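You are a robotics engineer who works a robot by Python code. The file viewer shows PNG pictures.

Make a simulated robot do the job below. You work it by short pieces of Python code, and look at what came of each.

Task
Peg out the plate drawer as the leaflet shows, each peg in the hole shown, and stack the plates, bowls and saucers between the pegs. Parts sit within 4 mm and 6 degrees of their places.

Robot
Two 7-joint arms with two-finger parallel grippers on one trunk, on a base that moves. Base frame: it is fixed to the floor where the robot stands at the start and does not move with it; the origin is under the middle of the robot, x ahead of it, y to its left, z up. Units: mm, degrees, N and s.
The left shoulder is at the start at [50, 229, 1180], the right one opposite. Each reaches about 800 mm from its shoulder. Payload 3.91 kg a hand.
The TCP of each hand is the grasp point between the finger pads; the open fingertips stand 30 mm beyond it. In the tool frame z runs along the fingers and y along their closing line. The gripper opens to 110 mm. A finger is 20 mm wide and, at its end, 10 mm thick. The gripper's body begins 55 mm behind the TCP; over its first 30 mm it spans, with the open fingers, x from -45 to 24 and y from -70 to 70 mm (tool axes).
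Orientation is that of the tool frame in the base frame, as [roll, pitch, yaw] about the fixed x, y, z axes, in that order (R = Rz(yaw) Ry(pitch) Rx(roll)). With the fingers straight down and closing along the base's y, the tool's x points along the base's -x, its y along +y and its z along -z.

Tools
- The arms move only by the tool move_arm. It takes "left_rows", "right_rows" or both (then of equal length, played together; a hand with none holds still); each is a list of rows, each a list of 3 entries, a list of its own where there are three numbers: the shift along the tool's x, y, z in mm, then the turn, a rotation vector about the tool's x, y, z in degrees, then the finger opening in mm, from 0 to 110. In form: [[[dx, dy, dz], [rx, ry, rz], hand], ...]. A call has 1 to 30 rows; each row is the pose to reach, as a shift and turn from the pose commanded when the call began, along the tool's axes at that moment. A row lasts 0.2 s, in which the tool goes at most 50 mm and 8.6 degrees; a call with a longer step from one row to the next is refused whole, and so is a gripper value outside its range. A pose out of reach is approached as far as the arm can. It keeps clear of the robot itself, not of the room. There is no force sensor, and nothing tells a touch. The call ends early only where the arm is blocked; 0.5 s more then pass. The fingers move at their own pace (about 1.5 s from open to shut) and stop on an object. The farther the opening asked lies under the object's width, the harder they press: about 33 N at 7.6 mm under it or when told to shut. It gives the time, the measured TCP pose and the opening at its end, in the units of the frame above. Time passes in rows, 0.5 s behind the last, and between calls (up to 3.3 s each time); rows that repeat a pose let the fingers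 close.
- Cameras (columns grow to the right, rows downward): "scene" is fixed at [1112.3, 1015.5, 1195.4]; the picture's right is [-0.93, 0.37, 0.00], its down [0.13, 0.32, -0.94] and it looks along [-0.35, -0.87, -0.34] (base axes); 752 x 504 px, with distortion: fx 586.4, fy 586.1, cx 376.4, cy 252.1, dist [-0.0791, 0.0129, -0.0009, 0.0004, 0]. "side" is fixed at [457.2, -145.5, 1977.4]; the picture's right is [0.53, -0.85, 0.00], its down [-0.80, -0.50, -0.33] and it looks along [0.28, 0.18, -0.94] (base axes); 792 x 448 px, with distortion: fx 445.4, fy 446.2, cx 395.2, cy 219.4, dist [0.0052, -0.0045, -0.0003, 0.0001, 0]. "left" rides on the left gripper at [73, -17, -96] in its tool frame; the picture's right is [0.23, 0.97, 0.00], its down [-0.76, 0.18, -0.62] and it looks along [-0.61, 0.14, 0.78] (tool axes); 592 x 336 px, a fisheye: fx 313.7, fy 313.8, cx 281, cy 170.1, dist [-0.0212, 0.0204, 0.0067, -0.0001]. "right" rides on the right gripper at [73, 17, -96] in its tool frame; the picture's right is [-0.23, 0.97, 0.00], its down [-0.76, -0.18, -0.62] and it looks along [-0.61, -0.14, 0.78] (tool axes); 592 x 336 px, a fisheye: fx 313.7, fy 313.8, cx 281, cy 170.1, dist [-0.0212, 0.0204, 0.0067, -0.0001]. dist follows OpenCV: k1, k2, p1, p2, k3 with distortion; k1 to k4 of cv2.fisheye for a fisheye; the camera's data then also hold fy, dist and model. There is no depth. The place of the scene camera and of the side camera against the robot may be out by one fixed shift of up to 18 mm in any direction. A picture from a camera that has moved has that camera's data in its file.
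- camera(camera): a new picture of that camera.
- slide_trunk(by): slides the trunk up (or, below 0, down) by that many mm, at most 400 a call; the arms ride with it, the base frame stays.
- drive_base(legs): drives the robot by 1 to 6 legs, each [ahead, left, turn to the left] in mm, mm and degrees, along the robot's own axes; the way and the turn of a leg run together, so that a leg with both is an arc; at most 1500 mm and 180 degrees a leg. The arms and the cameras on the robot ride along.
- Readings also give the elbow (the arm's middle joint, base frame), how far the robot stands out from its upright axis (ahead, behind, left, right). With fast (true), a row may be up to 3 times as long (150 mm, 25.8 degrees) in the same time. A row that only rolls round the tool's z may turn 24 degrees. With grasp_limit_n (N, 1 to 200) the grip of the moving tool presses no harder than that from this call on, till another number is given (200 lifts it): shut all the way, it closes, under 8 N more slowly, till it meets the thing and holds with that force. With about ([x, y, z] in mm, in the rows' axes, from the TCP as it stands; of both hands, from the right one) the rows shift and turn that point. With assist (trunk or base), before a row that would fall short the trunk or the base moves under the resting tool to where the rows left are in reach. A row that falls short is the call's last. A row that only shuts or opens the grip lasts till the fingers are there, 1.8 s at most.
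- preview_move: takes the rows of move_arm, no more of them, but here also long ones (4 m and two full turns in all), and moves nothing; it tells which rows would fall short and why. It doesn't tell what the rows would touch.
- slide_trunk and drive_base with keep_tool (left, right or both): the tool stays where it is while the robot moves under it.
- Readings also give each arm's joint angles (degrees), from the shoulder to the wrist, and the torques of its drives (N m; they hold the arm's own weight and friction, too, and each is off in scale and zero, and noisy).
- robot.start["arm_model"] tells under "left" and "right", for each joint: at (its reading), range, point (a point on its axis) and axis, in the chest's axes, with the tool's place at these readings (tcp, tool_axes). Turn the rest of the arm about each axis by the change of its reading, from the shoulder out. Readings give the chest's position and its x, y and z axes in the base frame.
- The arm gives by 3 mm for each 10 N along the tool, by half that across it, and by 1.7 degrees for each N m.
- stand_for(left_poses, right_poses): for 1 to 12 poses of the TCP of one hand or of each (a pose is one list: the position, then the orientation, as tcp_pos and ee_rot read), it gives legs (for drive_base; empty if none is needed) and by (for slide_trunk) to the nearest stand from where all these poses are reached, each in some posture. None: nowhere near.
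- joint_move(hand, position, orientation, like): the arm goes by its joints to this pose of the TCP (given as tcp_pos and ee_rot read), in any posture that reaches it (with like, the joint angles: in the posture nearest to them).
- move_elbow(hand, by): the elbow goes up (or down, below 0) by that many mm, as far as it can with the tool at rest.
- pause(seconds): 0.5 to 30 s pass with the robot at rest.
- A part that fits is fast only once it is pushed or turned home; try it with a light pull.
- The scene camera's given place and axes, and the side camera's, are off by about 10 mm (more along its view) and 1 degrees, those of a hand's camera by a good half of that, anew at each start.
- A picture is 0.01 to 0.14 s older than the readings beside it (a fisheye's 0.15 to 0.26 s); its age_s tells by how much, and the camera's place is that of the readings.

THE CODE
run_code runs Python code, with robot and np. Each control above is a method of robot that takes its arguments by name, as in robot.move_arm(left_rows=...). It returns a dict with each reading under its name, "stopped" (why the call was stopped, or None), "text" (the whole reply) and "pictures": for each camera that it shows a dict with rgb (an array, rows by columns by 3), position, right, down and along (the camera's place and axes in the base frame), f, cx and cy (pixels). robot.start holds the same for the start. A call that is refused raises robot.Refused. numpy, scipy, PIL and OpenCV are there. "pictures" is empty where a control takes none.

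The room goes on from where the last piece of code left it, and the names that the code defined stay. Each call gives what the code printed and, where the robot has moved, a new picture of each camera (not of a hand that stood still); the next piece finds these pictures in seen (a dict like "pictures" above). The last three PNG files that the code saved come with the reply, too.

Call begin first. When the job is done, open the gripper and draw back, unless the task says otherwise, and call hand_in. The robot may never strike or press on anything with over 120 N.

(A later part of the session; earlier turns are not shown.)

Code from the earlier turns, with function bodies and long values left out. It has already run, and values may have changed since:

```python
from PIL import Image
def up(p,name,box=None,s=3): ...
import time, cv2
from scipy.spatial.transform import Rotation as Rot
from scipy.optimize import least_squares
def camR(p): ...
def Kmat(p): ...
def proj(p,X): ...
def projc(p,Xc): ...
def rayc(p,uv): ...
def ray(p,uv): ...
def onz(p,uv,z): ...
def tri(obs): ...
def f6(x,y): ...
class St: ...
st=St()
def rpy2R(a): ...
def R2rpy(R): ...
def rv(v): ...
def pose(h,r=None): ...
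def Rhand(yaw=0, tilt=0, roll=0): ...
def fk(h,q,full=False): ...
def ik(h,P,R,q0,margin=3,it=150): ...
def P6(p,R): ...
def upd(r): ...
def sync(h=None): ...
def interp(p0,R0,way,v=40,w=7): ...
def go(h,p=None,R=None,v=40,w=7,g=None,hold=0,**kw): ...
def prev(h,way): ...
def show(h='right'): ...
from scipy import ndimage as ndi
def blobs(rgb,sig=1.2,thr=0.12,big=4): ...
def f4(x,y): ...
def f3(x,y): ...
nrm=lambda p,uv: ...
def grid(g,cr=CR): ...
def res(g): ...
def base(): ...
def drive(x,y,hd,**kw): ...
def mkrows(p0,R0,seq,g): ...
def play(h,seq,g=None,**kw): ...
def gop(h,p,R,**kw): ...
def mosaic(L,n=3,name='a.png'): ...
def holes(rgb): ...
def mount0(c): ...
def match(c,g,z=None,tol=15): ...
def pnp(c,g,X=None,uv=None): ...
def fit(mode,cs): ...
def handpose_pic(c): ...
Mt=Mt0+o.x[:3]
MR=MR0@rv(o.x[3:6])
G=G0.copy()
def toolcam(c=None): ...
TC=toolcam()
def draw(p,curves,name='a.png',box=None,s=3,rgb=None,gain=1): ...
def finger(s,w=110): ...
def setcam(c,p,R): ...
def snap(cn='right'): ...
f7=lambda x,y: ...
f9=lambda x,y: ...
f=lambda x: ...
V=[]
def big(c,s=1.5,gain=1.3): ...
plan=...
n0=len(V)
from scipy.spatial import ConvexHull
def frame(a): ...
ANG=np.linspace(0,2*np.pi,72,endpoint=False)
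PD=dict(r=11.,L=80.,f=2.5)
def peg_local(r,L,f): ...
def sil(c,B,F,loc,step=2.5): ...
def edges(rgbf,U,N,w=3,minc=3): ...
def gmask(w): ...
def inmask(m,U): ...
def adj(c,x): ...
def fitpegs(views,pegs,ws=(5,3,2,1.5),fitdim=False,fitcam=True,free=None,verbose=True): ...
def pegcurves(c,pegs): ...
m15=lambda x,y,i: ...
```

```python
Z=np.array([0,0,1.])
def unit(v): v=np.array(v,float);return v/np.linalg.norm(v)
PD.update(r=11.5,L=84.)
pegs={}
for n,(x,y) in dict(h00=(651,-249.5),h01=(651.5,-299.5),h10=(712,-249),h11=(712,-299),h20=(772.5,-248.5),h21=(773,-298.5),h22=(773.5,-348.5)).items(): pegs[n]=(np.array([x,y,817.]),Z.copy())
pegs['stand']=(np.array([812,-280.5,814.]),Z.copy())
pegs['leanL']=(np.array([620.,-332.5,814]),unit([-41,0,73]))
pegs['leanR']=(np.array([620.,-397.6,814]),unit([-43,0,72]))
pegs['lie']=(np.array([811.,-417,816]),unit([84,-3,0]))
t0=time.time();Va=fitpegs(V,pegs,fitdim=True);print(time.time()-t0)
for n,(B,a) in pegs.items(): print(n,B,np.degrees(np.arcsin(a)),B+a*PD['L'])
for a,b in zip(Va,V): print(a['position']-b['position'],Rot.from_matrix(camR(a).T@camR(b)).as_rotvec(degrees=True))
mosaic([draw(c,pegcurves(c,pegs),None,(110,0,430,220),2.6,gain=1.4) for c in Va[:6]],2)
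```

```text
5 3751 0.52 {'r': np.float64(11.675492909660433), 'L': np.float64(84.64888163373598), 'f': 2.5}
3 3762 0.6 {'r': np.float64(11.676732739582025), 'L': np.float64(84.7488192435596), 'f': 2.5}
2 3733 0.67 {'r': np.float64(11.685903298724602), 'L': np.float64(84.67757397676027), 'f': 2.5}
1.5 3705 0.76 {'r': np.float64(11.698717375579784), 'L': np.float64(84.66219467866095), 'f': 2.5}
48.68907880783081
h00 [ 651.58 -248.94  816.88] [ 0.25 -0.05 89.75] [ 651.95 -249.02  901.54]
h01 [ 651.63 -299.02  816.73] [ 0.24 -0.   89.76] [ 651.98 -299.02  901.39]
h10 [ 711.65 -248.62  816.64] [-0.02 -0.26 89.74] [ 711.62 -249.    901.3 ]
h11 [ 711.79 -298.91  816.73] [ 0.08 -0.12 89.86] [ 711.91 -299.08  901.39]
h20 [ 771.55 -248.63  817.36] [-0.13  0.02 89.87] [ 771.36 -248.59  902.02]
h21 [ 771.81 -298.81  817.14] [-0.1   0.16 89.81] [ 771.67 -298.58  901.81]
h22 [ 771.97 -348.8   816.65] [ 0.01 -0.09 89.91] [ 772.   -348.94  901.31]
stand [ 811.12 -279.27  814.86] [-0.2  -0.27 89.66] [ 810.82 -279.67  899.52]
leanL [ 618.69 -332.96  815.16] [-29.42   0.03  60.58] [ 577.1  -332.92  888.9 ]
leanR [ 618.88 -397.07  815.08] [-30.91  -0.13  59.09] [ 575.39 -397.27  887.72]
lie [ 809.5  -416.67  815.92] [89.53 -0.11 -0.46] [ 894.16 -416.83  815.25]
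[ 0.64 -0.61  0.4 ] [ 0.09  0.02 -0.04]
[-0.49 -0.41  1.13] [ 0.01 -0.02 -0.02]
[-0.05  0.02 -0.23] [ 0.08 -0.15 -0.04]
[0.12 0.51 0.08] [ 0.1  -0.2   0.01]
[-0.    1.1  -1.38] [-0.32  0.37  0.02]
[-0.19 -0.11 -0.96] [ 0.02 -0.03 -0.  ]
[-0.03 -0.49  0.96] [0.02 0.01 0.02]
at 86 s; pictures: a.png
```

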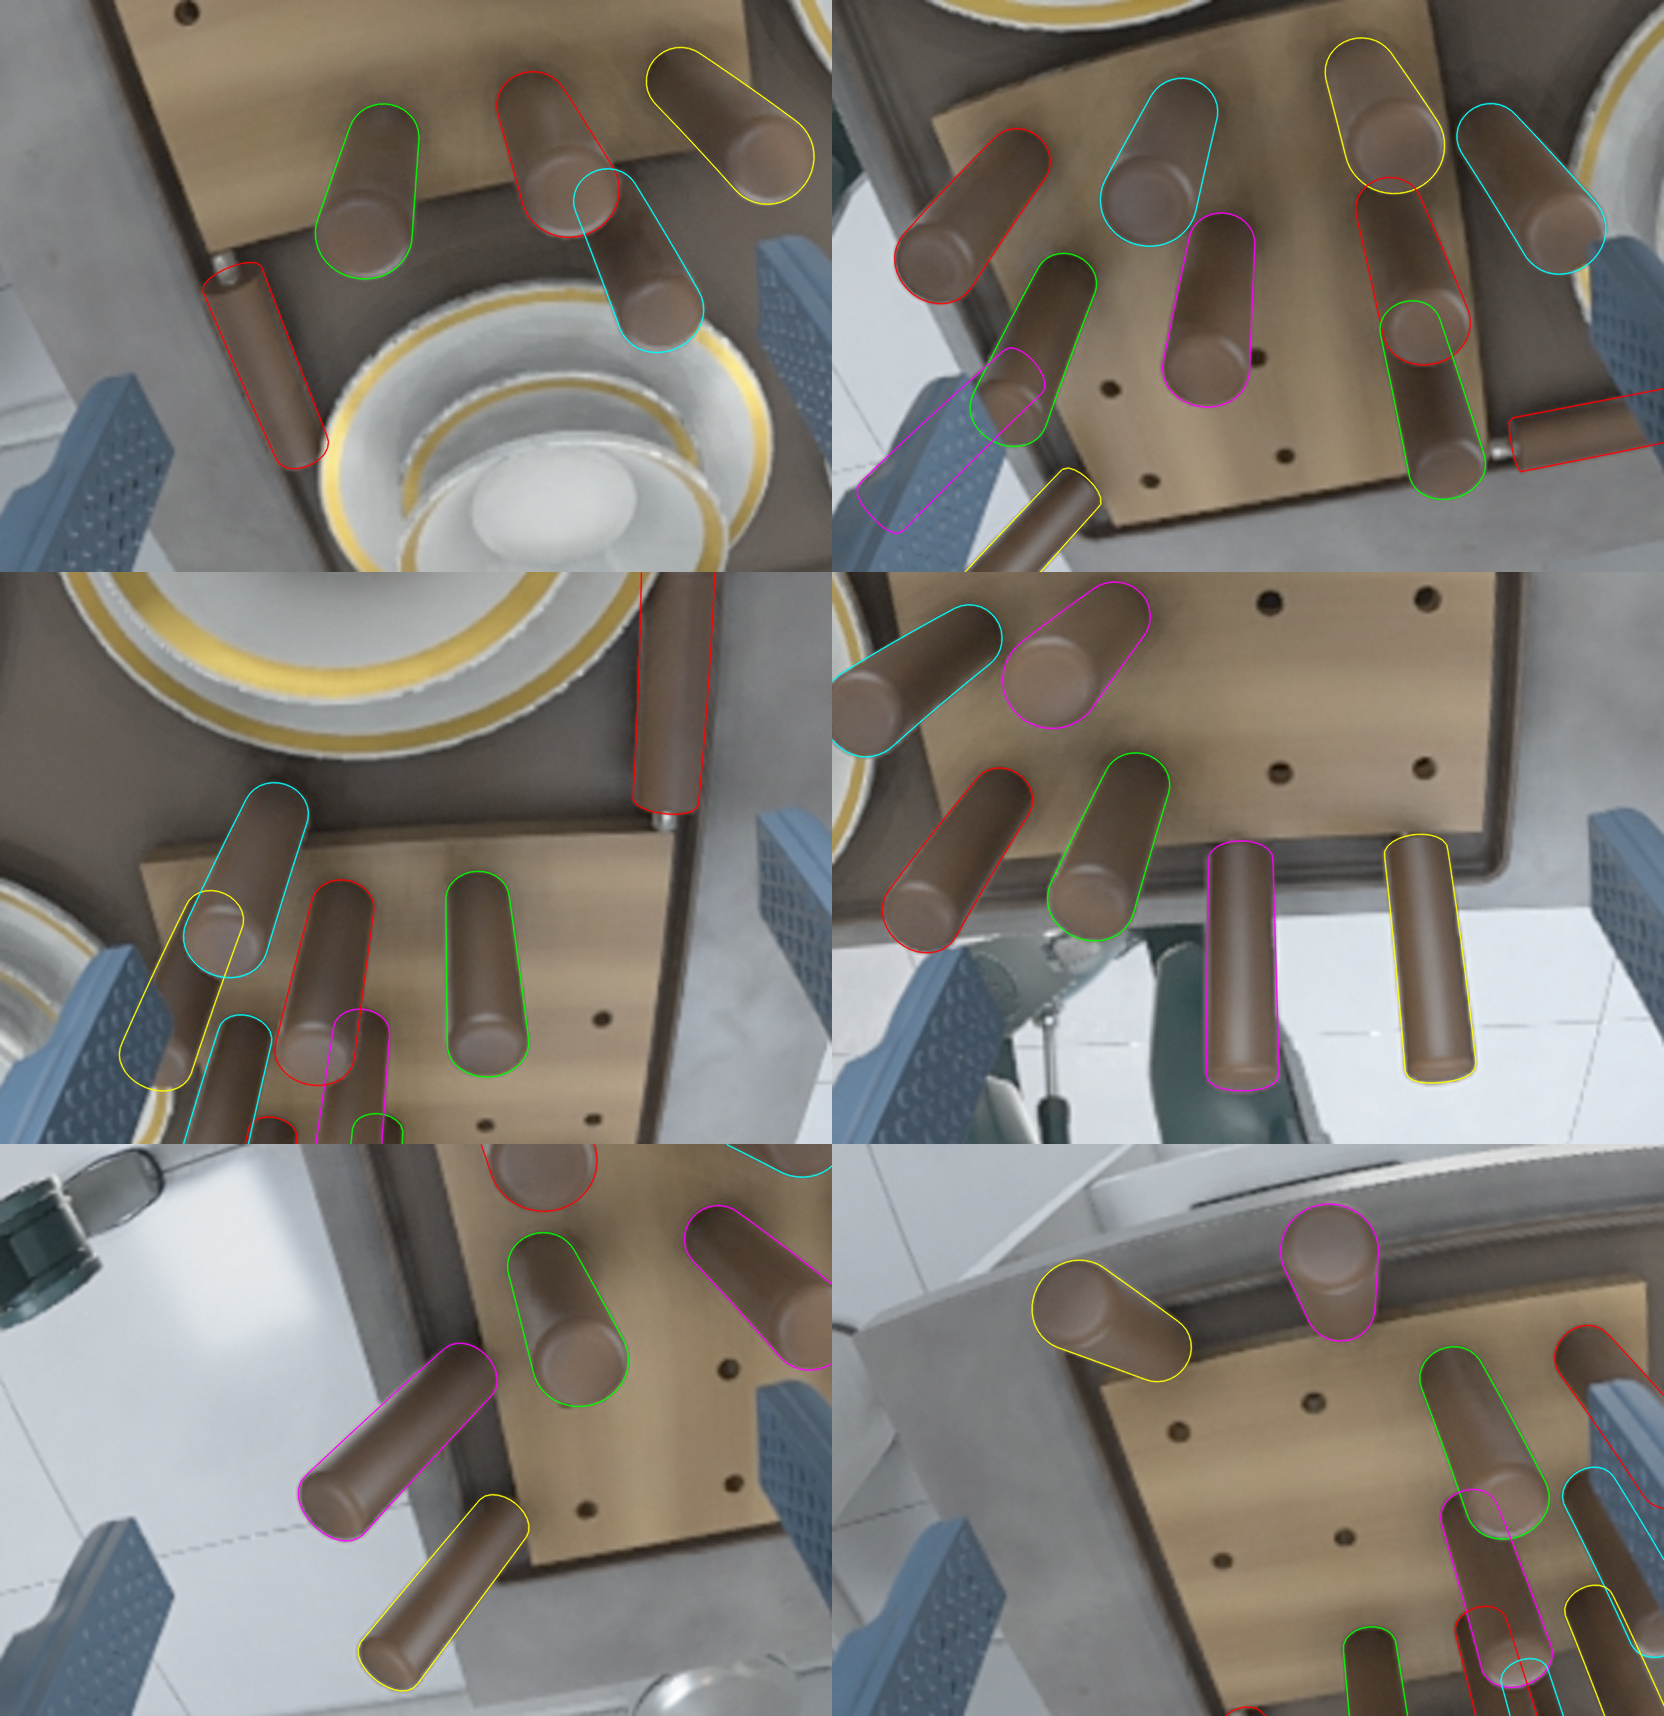

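```python
def rob(out): return np.sign(out)*np.sqrt(np.log1p(out**2))
def reloc(c0,pegs,ws=(5,3,1.5,1.5),sp=1.5,sr=.25):
    f32=c0['rgb'].astype(np.float32);cx=np.zeros(6);loc=peg_local(**PD)
    for w in ws:
        c=adj(c0,cx);m=gmask(c['g']);XX=[];EE=[];NN=[];WW=[]
        for n in sorted(pegs,key=lambda n:np.linalg.norm(pegs[n][0]+pegs[n][1]*42-c['position'])):
            B,a=pegs[n];F=frame(a)
            if unit(B+a*40-c['position'])@c['along']<.4: continue
            Pl,U,N=sil(c,B,F,loc);E,ok,stv=edges(f32,U,N,w);ok&=~inmask(m,U)
            XX.append((B+Pl@F.T)[ok]);EE.append(E[ok]);NN.append(N[ok]);WW.append(np.clip(stv[ok]/15,.3,1))
            cv2.fillPoly(m,[np.round(U+2*N).astype(np.int32)],1)
        X,E,N,W=map(np.concatenate,(XX,EE,NN,WW))
        f=lambda x:np.r_[rob(((proj(adj(c0,x),X)-E)*N).sum(1)*W/(.25*w)),x[:3]/sp*2,x[3:]/sr*2]
        o=least_squares(f,cx,max_nfev=12);cx=o.x
    c=adj(c0,cx);c['hR']=camR(c).T@MR.T;c['hp']=c['position']-c['hR']@Mt
    print('reloc n',len(X),'rms',round(o.fun.std(),2),'d',cx,'hand-cmd',c['hp']-st.cmd['right'][0],Rot.from_matrix(c['hR']@st.cmd['right'][1].T).as_rotvec(degrees=True))
    return c
def trust(c): st.cmd['right']=(c['hp'].copy(),c['hR'].copy())
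def coax(n,ydir=(0,1,0),depth=10):
    B,a=pegs[n];z=-a;y=unit(np.array(ydir)-z*(z@np.array(ydir)));R=np.c_[np.cross(y,z),y,z]
    return B+a*(PD['L']-depth),R
def grip(w,h='right',n=1,**kw):
    return play(h,[st.cmd[h]]*n,g=w,**kw)
pg,Rg=coax('leanR');print(pg,R2rpy(Rg))
gop('right',pg-Rg[:,2]*55,Rg,g=50,hold=3,v=25);show()
c=reloc(snap(),pegs);trust(c)
draw(c,pegcurves(c,pegs),'a.png',(130,0,450,240),3,gain=1.3);
```

```text
[ 580.52 -397.25  879.14] [179.87  30.91 180.  ]
right [ 551.2 -398.1  925.1] [179.9, 30.8, 179.7] g 49.4 err [-1.07 -0.73 -1.23] [-0.03  0.11 -0.32] q [66.4, 78.1, -88.8, 134.4, -139.9, 69.1, -101.6] elb [334.9, -665.0, 1156.8]
reloc n 492 rms 0.83 d [ 0.55 -0.54 -0.88  0.17 -0.03  0.17] hand-cmd [ 0.57 -1.07 -2.94] [ 0.14  0.07 -0.09]
at 87 s; pictures: scene, right, side, a.png
```

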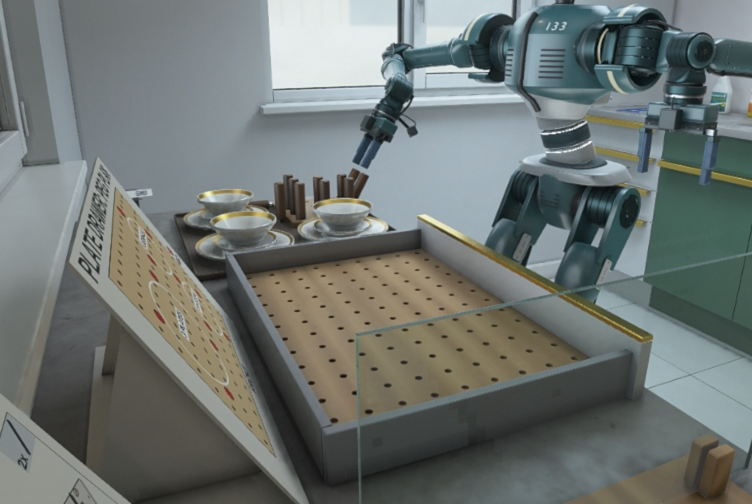

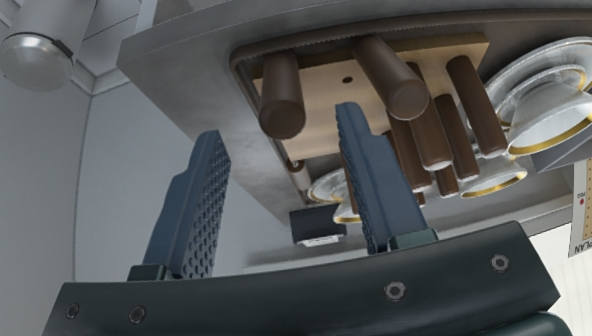

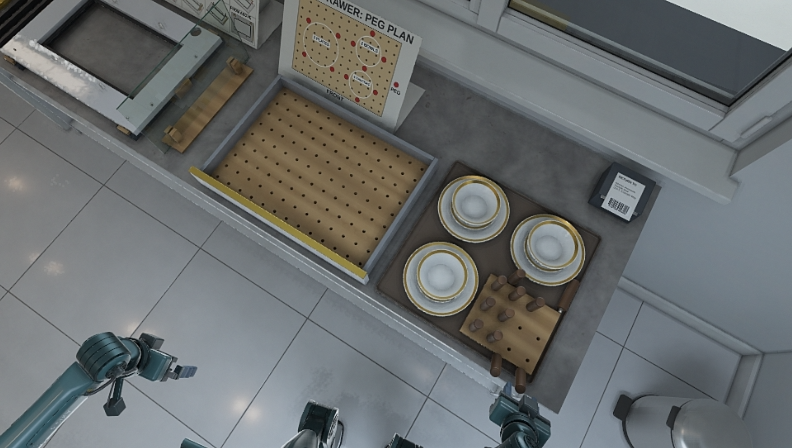

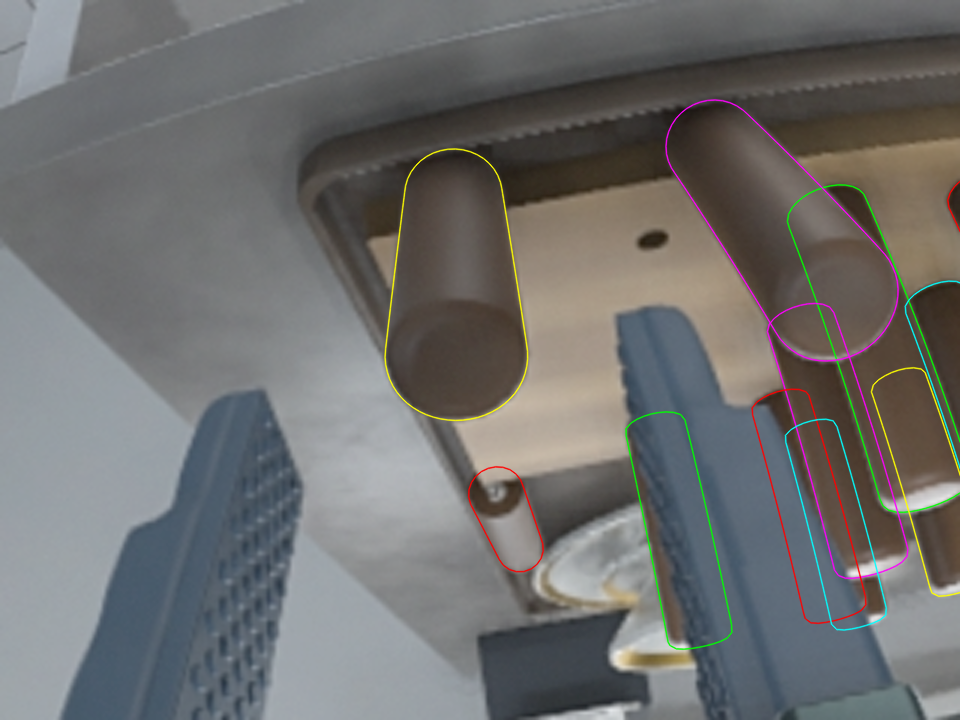

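```python
go('right',pg-Rg[:,2]*50,Rg,g=40,hold=2)
go('right',pg,Rg,v=12,hold=2);show()
c=reloc(snap(),pegs);trust(c)
print('off in tool',Rg.T@(c['hp']-pg))
draw(c,pegcurves(c,pegs),'a.png',(130,20,450,290),3,gain=1.3);
```

```text
right [ 578.7 -397.4  882. ] [179.9, 30.8, -179.7] g 39.6 err [-1.82 -0.15  2.86] [-0.03  0.11  0.28] q [62.5, 73.0, -90.5, 125.1, -144.1, 63.4, -101.8] elb [351.1, -650.0, 1138.5]
reloc n 587 rms 0.85 d [ 1.25 -0.66 -0.89  0.2   0.13  0.22] hand-cmd [ 0.47 -0.29  1.71] [0.19 0.24 0.49]
off in tool [-1.28 -0.29 -1.23]
at 89 s; pictures: scene, right, side, a.png
```

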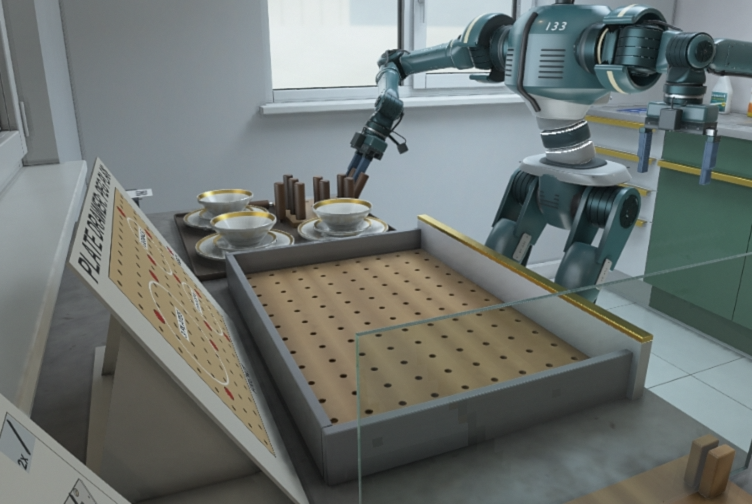

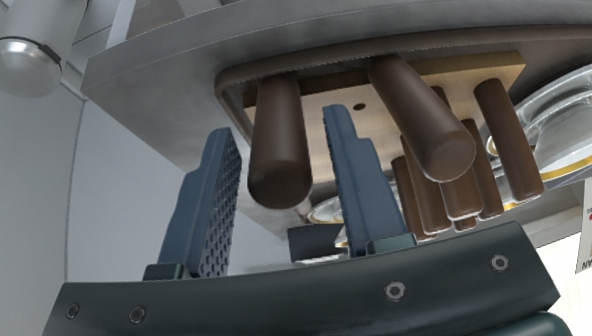

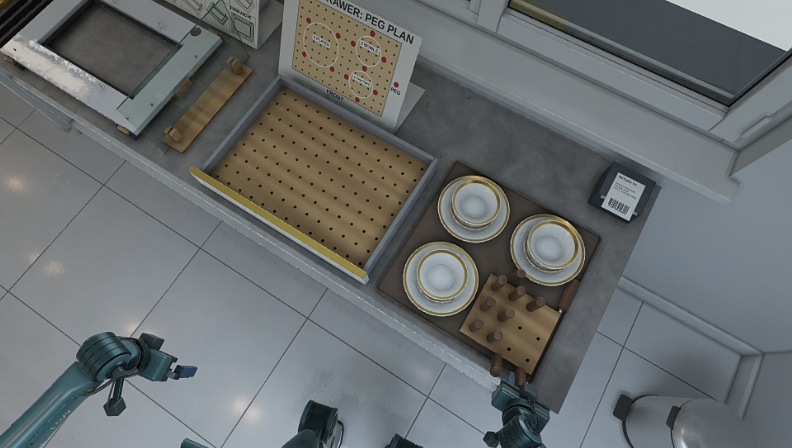

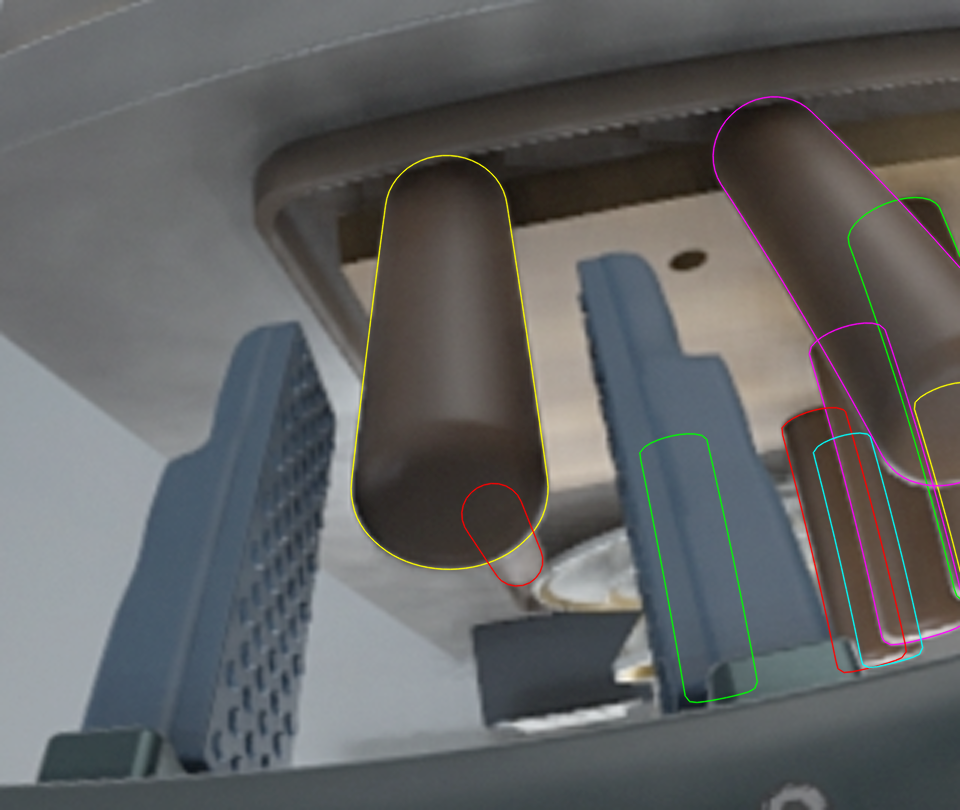

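```python
grip(0);show();ca=snap()
p,R=st.cmd['right']
go('right',p-R[:,2]*25,R,v=6);show()
go('right',p-R[:,2]*60+Z*20,R,v=20);cb=snap()
go('right',[560,-380,1040],Rhand(0,0),v=30,hold=2);show();cc=snap()
mosaic([ca,cb,cc],3)
```

```text
right [ 578.6 -397.6  882.1] [179.9, 30.8, -179.7] g 22.9 err [-2.39 -0.06  1.25] [-0.22 -0.13 -0.21] q [62.5, 73.0, -90.5, 125.1, -144.2, 63.4, -101.8] elb [351.1, -650.0, 1138.5]
right [ 565.1 -397.1  903.4] [179.9, 30.8, -179.8] g 22.8 err [-3.14  0.68  1.04] [-0.22 -0.13 -0.31] q [63.9, 75.7, -89.2, 129.8, -142.1, 66.1, -102.2] elb [340.0, -659.1, 1147.1]
right [ 556.4 -377.9 1042.8] [-179.6, 0.4, 179.7] g 22.8 err [-3.6  2.1  2.8] [-0.4 -0.4 -0.3] q [88.7, 65.8, -79.5, 115.7, -87.1, 98.8, -118.6] elb [395.7, -626.4, 1188.3]
at 94 s; pictures: scene, right, side, a.png
```

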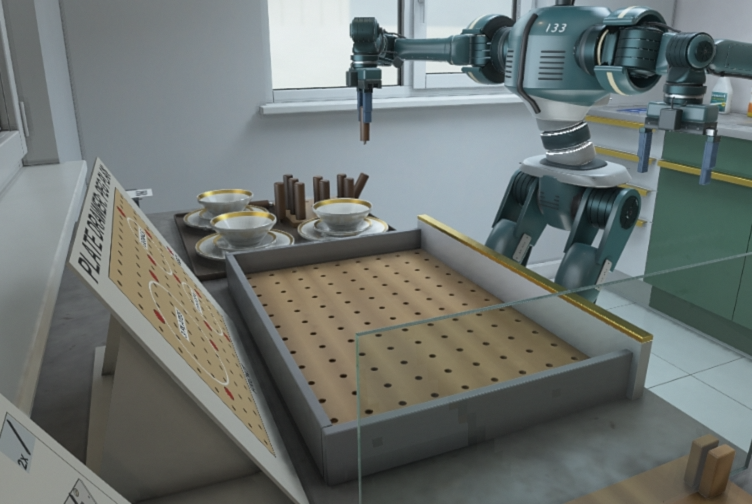

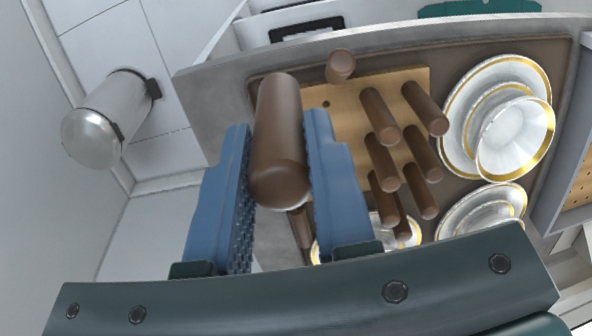

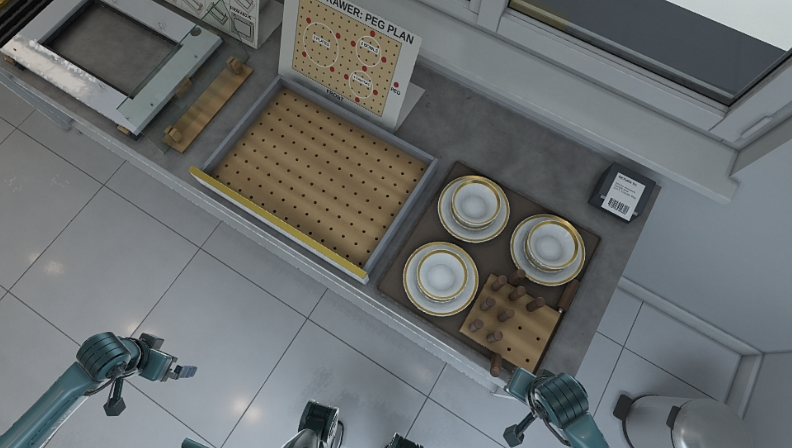

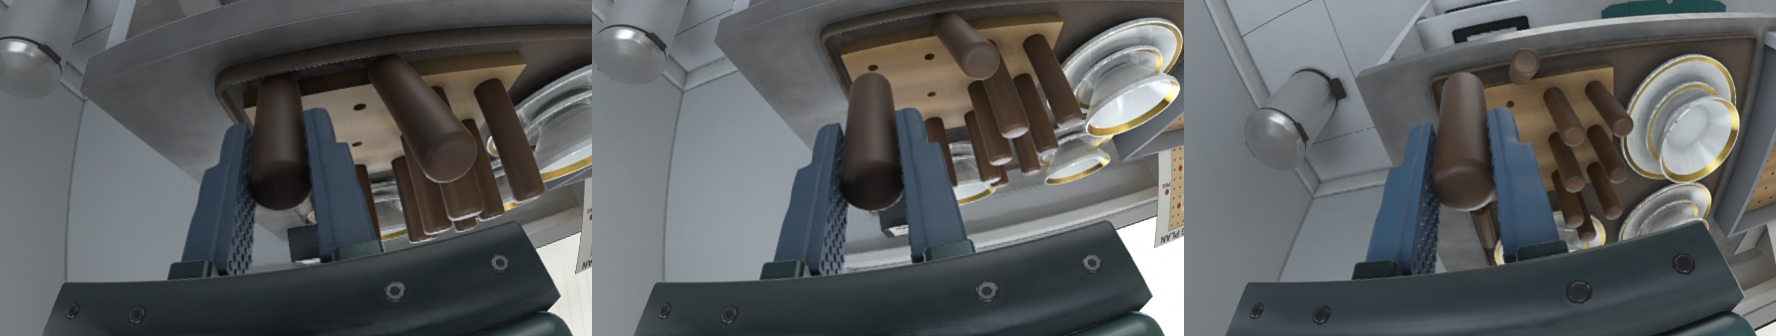

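```python
del pegs['leanR']
def inhand(c,init=None,ws=(6,3,1.5,1.5)):
    f32=c['rgb'].astype(np.float32);loc=peg_local(**PD)
    B,a=init or (np.array([0,0,75.]),np.array([0,0,-1.]))
    m=np.zeros((336,592),np.uint8);P=np.array([[x,y,z] for x in(-10.5,10.5) for y in(11.5,25) for z in(-55,31)],float)
    cv2.fillConvexPoly(m,cv2.convexHull(np.round(proj(TC,P)).astype(np.int32)),1);m=cv2.dilate(m,np.ones((7,7),np.uint8))
    for w in ws:
        F=frame(a);Pl,U,N=sil(TC,B,F,loc,1.5);E,ok,stv=edges(f32,U,N,w);ok&=~inmask(m,U)
        Pl,E,N,W=Pl[ok],E[ok],N[ok],np.clip(stv[ok]/15,.3,1)
        f=lambda x:np.r_[rob(((proj(TC,B+x[:3]+Pl@(F@rv([x[3],x[4],0])).T)-E)*N).sum(1)*W/(.25*w)),x*.05]
        o=least_squares(f,np.zeros(5),max_nfev=15);x=o.x;B=B+x[:3];a=(F@rv([x[3],x[4],0]))[:,2]
    return B,a,o.fun.std()
def gridfix(c0,quiet=False):
    c=dict(c0);c['h']=holes(c['rgb']);match(c,G,tol=12)
    p,R,e=pnp(c,G);setcam(c,p,R);match(c,G,tol=1.5);p,R,e=pnp(c,G);setcam(c,p,R)
    c['hR']=R@MR.T;c['hp']=p-c['hR']@Mt;c['e']=e
    if len(c['id'])<10 or e>.5: raise RuntimeError('grid fit poor %d %.2f'%(len(c['id']),e))
    if not quiet: print('grid n',len(c['id']),'e',round(e,2),'hand-read',c['hp']-c['tp'],'hand-cmd',c['hp']-st.cmd['right'][0])
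    return c
for q in (ca,cb,cc): print(inhand(q))
sync()
drive(240,250,35);show()
hole=lambda c,r: grid(G,[(c,r)])[0]
T=hole(5,2);print(T)
gop('right',[T[0],T[1],1030],Rhand(0,0));gop('right',T+Z*110,Rhand(0,0),v=25,hold=2);show()
c=gridfix(snap());B,a,e=inhand(c);print(B,a,e)
Bw=c['hp']+c['hR']@B;aw=c['hR']@a;print('tip err',Bw-11*aw-T,np.degrees(aw[:2]))
draw(c,pegcurves(c,{0:(Bw,aw)})+[T],'a.png',(150,0,420,240),4,gain=1.2);
```

```text
(array([ 0.88,  0.14, 75.5 ]), array([ 0.01,  0.  , -1.  ]), np.float64(0.8285134278038218))
(array([ 0.28, -0.06, 75.92]), array([ 0.01,  0.  , -1.  ]), np.float64(0.7406722662964317))
(array([ 1.43,  0.06, 73.85]), array([ 0.02,  0.01, -1.  ]), np.float64(0.6895719564981171))
base [240.9 257.9  35.5] [241.1, 257.3, 1185.7] [449.0, 295.0, 566.0, 569.0]
right [ 738.4  251.1 1043.6] [-179.7, 0.1, -156.0] g 22.8 err [0. 0. 0.] [0. 0. 0.] q [88.6, 65.8, -79.5, 115.5, -86.8, 98.8, -118.9] elb [692.4, -43.6, 1185.9]
[719.05 360.75 819.91]
right [717.3 363.1 927.6] [-179.7, 0.2, -179.7] g 22.8 err [-1.75  2.35 -2.31] [-0.3 -0.2  0.3] q [78.2, 45.2, -87.2, 104.1, -99.6, 86.9, -86.0] elb [720.5, 63.6, 1139.4]
grid n 67 e 0.17 hand-read [ 1.32 -1.97  0.67] hand-cmd [-0.43  0.38 -1.64]
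[ 0.14  0.01 76.31] [ 0.02  0.   -1.  ] 0.7892510681819772
tip err [-0.06 -0.15 21.06] [-1.37  0.59]
at 102 s; pictures: scene, right, left, side, a.png
```

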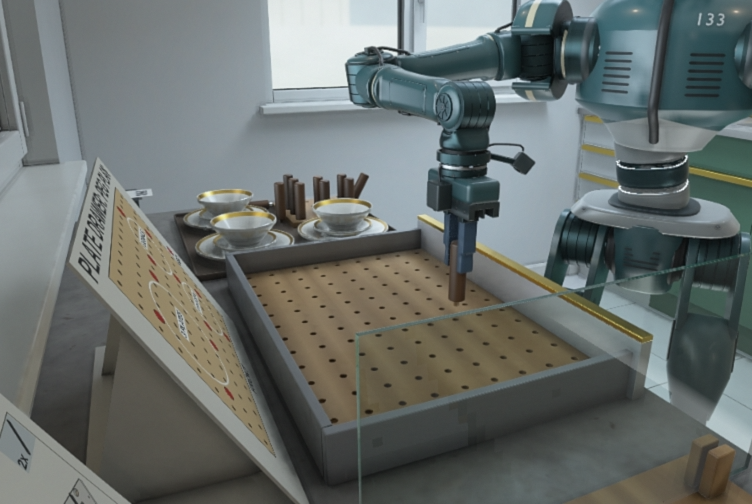

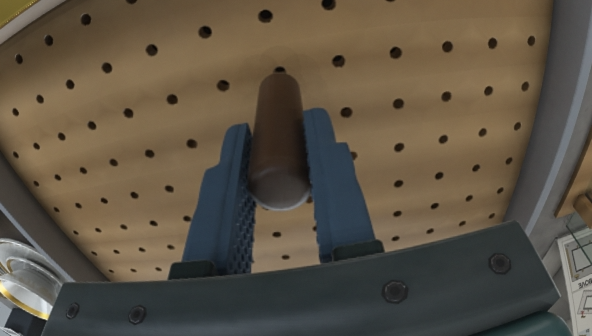

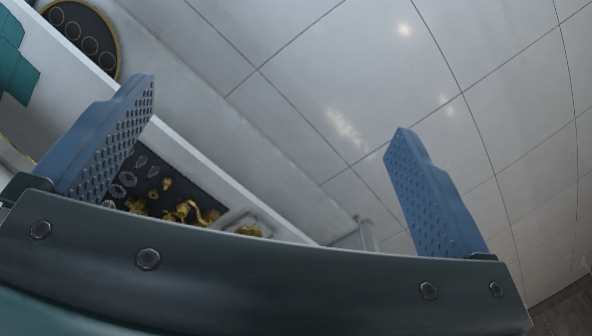

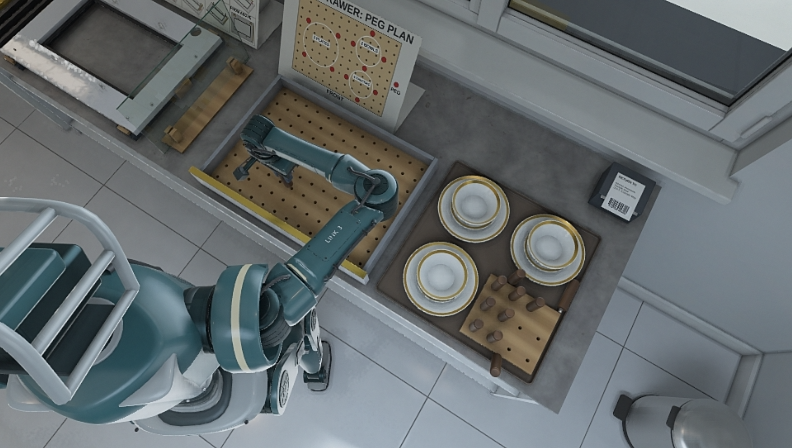

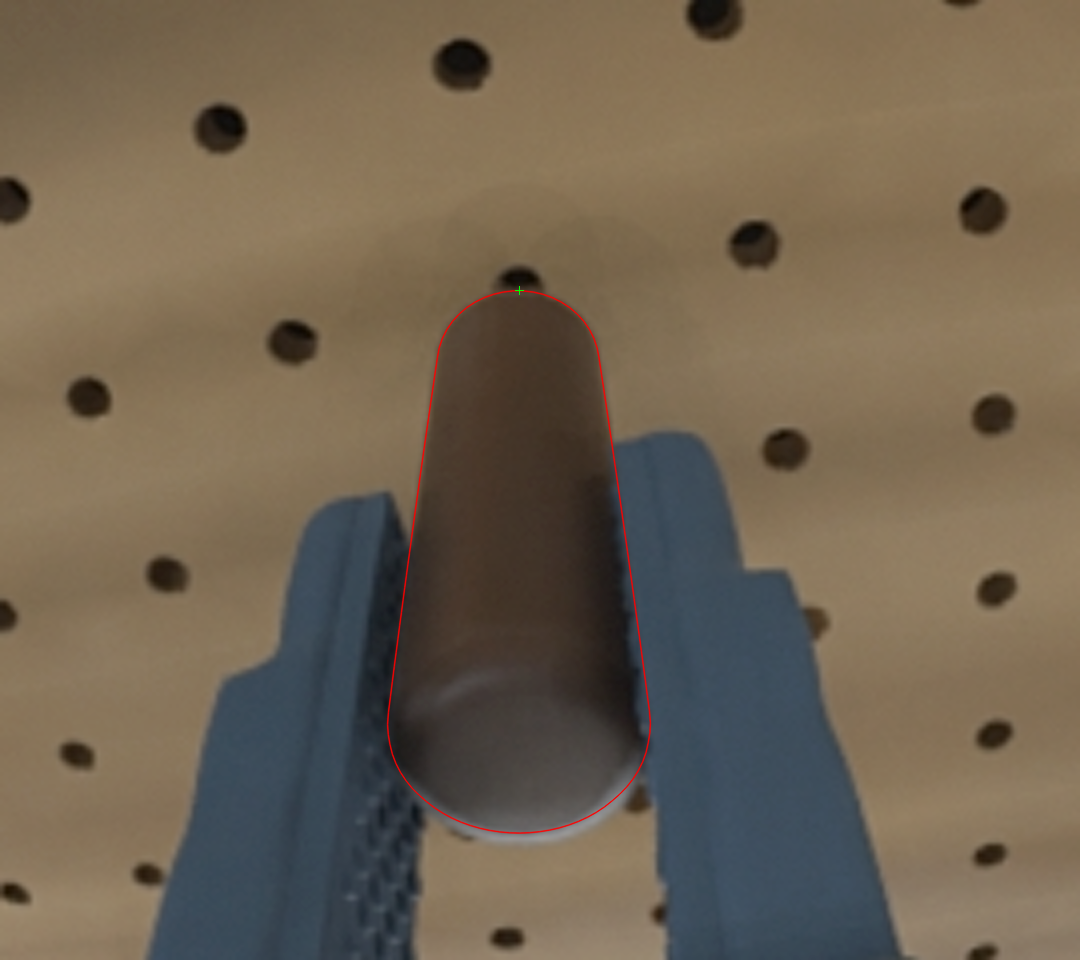

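```python
PIN=11.
def fingermask(cam,hp,hR,w=23):
    m=np.zeros(cam['rgb'].shape[:2],np.uint8)
    for s in(1,-1):
        P=np.array([[x,s*y,z] for x in(-10.5,10.5) for y in(w/2,w/2+17) for z in(-90,31)],float)
        cv2.fillConvexPoly(m,cv2.convexHull(np.round(proj(cam,hp+P@hR.T)).astype(np.int32)),1)
    return cv2.dilate(m,np.ones((5,5),np.uint8))
def heldfit(c,s,B0,a0,others={},ws=(4,2.5,1.5,1.5)):
    # world fit of held peg; B0,a0 prior in tool frame
    loc=peg_local(12.,85.,2.5);B=c['hp']+c['hR']@B0;a=c['hR']@a0;Bp,ap=B.copy(),a.copy()
    mh=np.zeros((336,592),np.uint8);P=np.array([[x,y,z] for x in(-10.5,10.5) for y in(11.5,25) for z in(-55,31)],float)
    cv2.fillConvexPoly(mh,cv2.convexHull(np.round(proj(TC,P)).astype(np.int32)),1);mh=cv2.dilate(mh,np.ones((7,7),np.uint8))
    ms=fingermask(s,c['hp'],c['hR'])
    for Bo,ao in others.values():
        if np.linalg.norm(Bo-s['position'])<np.linalg.norm(B-s['position']):
            _,U,N=sil(s,Bo,frame(ao),loc,1.5);cv2.fillPoly(ms,[np.round(U+2*N).astype(np.int32)],1)
    bias=np.zeros(2)
    for w in ws:
        F=frame(a);obs=[]
        for k,(cam,m) in enumerate(((c,mh),(s,ms))):
            Pl,U,N=sil(cam,B,F,loc,1.5 if k==0 else 1.);E,ok,stv=edges(cam['rgb'].astype(np.float32),U,N,w if k==0 else min(w,3));ok&=~inmask(m,U)&(Pl[:,2]<80)
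            obs.append((cam,Pl[ok],E[ok],N[ok],np.clip(stv[ok]/15,.3,1)))
        def f(x):
            Bn=B+x[:3];Fn=F@rv([x[3],x[4],0])
            return np.r_[np.concatenate([rob((((proj(cam,Bn+Pl@Fn.T)-E)*N).sum(1)+x[5+k])*W/(.2*w)) for k,(cam,Pl,E,N,W) in enumerate(obs)]),(Bn-Bp)/.7,np.degrees(Fn[:,2]-ap)/.4,x[5:]/.1]
        o=least_squares(f,np.r_[np.zeros(5),bias],max_nfev=15);x=o.x;bias=x[5:];B=B+x[:3];a=(F@rv([x[3],x[4],0]))[:,2]
    return B,a,(len(obs[0][1]),len(obs[1][1]),round(o.fun.std(),2),bias.round(2))
def pegcurve(c,B,a):
    F=frame(a);Pl=sil(c,B,F,peg_local(12.,85.,2.5),1)[0];return B+np.r_[Pl,Pl[:1]]@F.T
def circ(C,r,F=np.eye(3),n=73):
    t=np.linspace(0,2*np.pi,n);return np.array(C)+np.c_[r*np.cos(t),r*np.sin(t),0*t]@F.T
def pegview(c,s,B,a,T,name='a.png'):
    u=proj(s,B+a*25)[0].astype(int);x0=int(np.clip(u[0]-40,0,672));y0=int(np.clip(u[1]-45,0,414))
    i1=draw(c,[pegcurve(c,B,a)],None,(200,30,380,210),3,gain=1.3);i2=draw(s,[pegcurve(s,B,a),circ(T,4)],None,(x0,y0,x0+80,y0+90),6,gain=1.3)
    im=np.hstack([i1,i2])
    if name: Image.fromarray(im).save(name)
    return im
trust(c);p,R=st.cmd['right'];go('right',p-Z*16,R,v=8,hold=2)
c=gridfix(snap());s=snap('scene')
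B,a,info=heldfit(c,s,np.array([.5,0,75.]),np.array([0,0,-1.]));print(info,'tool',c['hR'].T@(B-c['hp']),np.degrees(c['hR'].T@a))
print('tip err',B-PIN*a-T,np.degrees(a[:2]));pegview(c,s,B,a,T);
```

```text
grid n 57 e 0.15 hand-read [ 0.41 -1.31  0.15] hand-cmd [ 0.3  -0.14 -0.22]
(114, 68, np.float64(0.63), array([-0.34, -0.19])) tool [ 0.19  0.01 75.67] [  0.09   0.03 -57.3 ]
tip err [-0.02 -0.22  5.47] [-0.29  0.33]
at 103 s; pictures: scene, right, side, a.png
```

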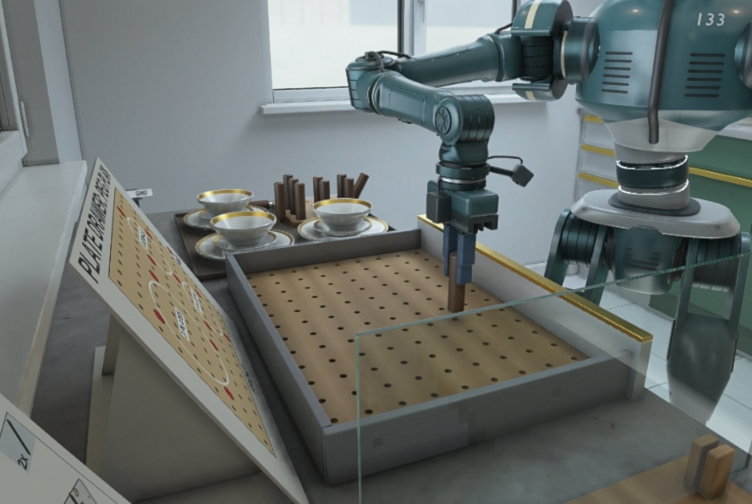

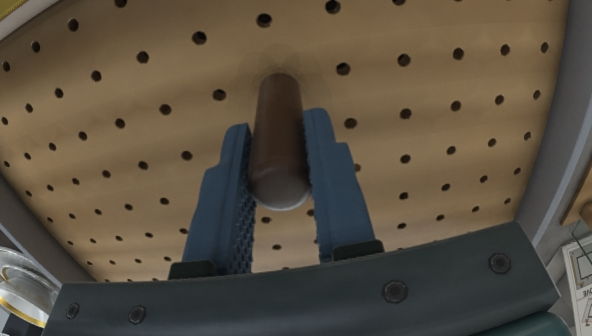

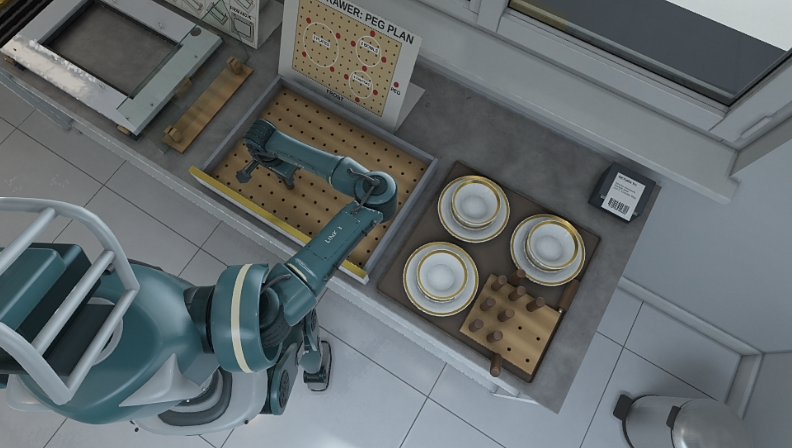

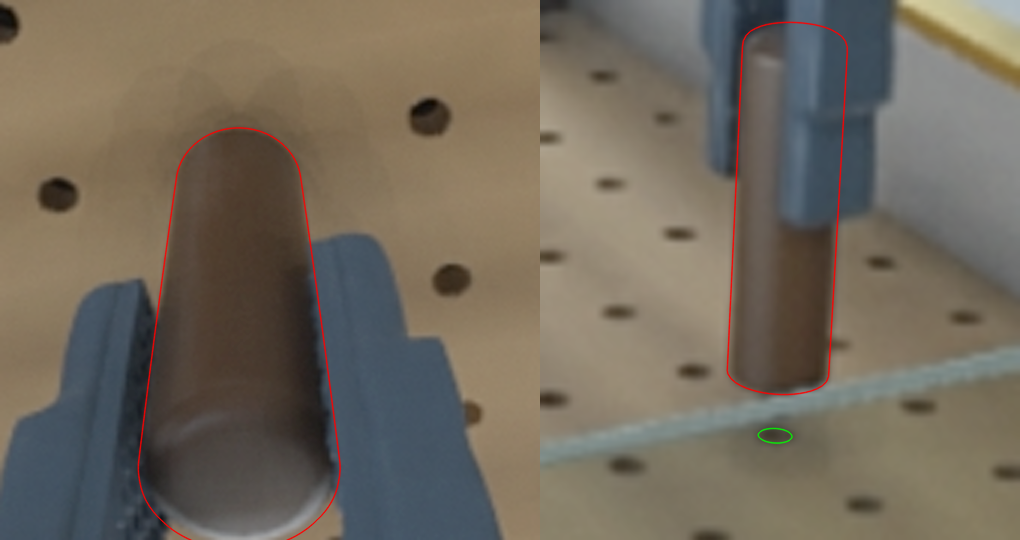

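```python
Bt,at=c['hR'].T@(B-c['hp']),c['hR'].T@a
trust(c);p,R=st.cmd['right'];d=T-(B-PIN*a);d[2]=0
pin=p+d+Z*(T[2]-B[2])
def rep(T,Bt,at,others={}):
    c=gridfix(snap(),True);s=snap('scene');B,a,info=heldfit(c,s,Bt,at,others)
    print('base-hole',B-T,'tilt',np.degrees(a[:2]),'tool',c['hR'].T@(B-c['hp']),'hand-cmd',c['hp']-st.cmd['right'][0],info[:3])
    return c,s,B,a
ims=[]
for dz in (8,2,-2,-6):
    go('right',pin+Z*dz,R,v=2,hold=1);c,s,B,a=rep(T,Bt,at);ims.append(pegview(c,s,B,a,T,None));print(st.r['right_joint torques'])
    if B[2]-T[2]>max(dz,0)+4: print('not going in');break
mosaic(ims,2)
```

```text
base-hole [-0.2   0.15 10.08] tilt [-0.26  0.25] tool [ 0.34  0.07 75.22] hand-cmd [ 0.02 -0.07  1.63] (115, 65, np.float64(0.68))
[16.93, 1.19, 4.58, 1.83, -0.03, -0.08, 0.05]
base-hole [ 0.15 -0.3   0.9 ] tilt [-0.89  0.49] tool [-0.19 -0.09 77.11] hand-cmd [-0.22 -0.28  0.34] (114, 68, np.float64(0.71))
[16.57, 0.92, 4.79, 1.78, 0.25, -0.14, 0.08]
base-hole [-0.23  0.17  0.08] tilt [-0.12  0.17] tool [ 0.21  0.   76.04] hand-cmd [ 0.05 -0.16  2.45] (115, 66, np.float64(0.6))
[14.3, 0.16, 3.61, 1.11, 0.14, -0.25, 0.0]
base-hole [-0.23  0.23  0.08] tilt [-0.12  0.13] tool [ 0.2   0.03 76.01] hand-cmd [ 0.11 -0.16  6.42] (115, 67, np.float64(0.59))
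[11.04, -0.32, 2.24, 0.53, -0.02, -0.81, 0.02]
at 107 s; pictures: scene, right, side
```

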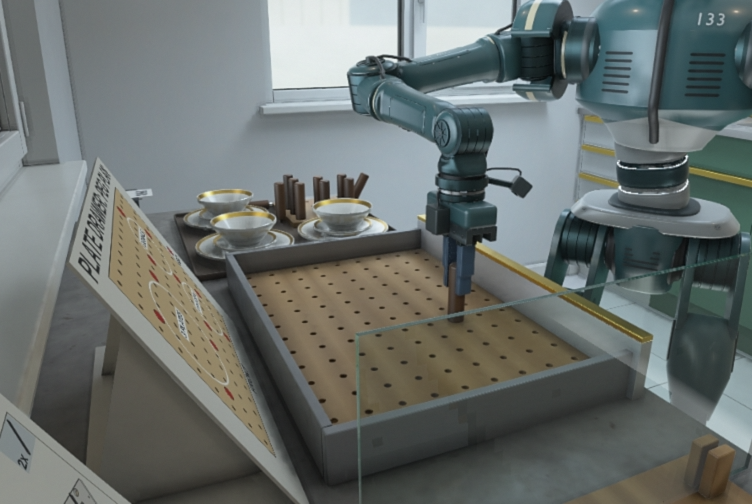

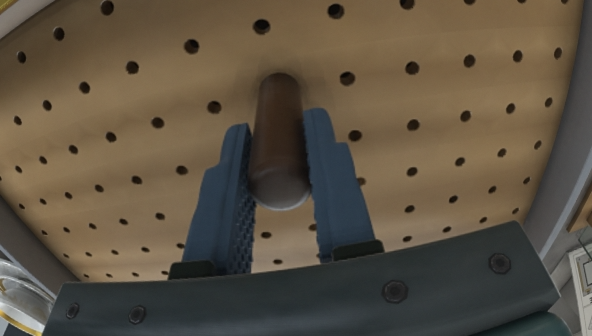

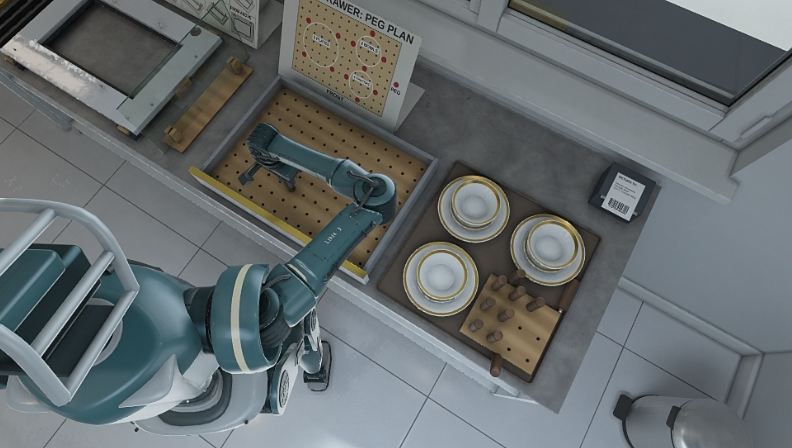

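```python
for dz in (0,2,3.5):
    go('right',pin+Z*dz,R,v=2,hold=2);c,s,B,a=rep(T,Bt,at);print(st.r['right_joint torques'])
go('right',pin-Z*6,R,v=2,hold=2);c,s,B,a=rep(T,Bt,at)
go('right',pin-Z*.5,R,v=3,hold=1)
grip(44)
go('right',pin+Z*60,R,v=20,hold=1)
c=gridfix(snap());s=snap('scene')
placed={(5,2):(T.copy(),Z.copy())}
pegview(c,s,T,Z,T);
```

```text
base-hole [-0.23 -0.32  0.02] tilt [-0.15  0.11] tool [ 0.18  0.03 76.1 ] hand-cmd [ 0.09 -0.78  0.45] (114, 66, np.float64(0.6))
[16.47, 0.21, 4.57, 1.31, 0.18, 0.24, -0.04]
base-hole [-0.15 -0.38  0.83] tilt [-0.2   0.21] tool [ 0.14  0.03 76.07] hand-cmd [ 0.24 -0.77 -0.76] (114, 67, np.float64(0.64))
[17.89, 0.97, 4.84, 1.79, 0.12, 0.16, 0.04]
base-hole [-0.15 -0.37  2.66] tilt [-0.16  0.2 ] tool [ 0.14  0.02 76.02] hand-cmd [ 0.27 -0.71 -0.49] (114, 66, np.float64(0.63))
[17.55, 0.84, 4.7, 1.6, 0.05, 0.03, 0.01]
base-hole [-0.05 -0.32  0.02] tilt [-0.22  0.05] tool [ 0.22  0.03 76.05] hand-cmd [ 0.32 -0.89  6.4 ] (114, 66, np.float64(0.62))
grid n 77 e 0.17 hand-read [ 1.5  -0.75 -4.43] hand-cmd [-0.13  0.44 -2.3 ]
at 114 s; pictures: scene, right, side, a.png
```

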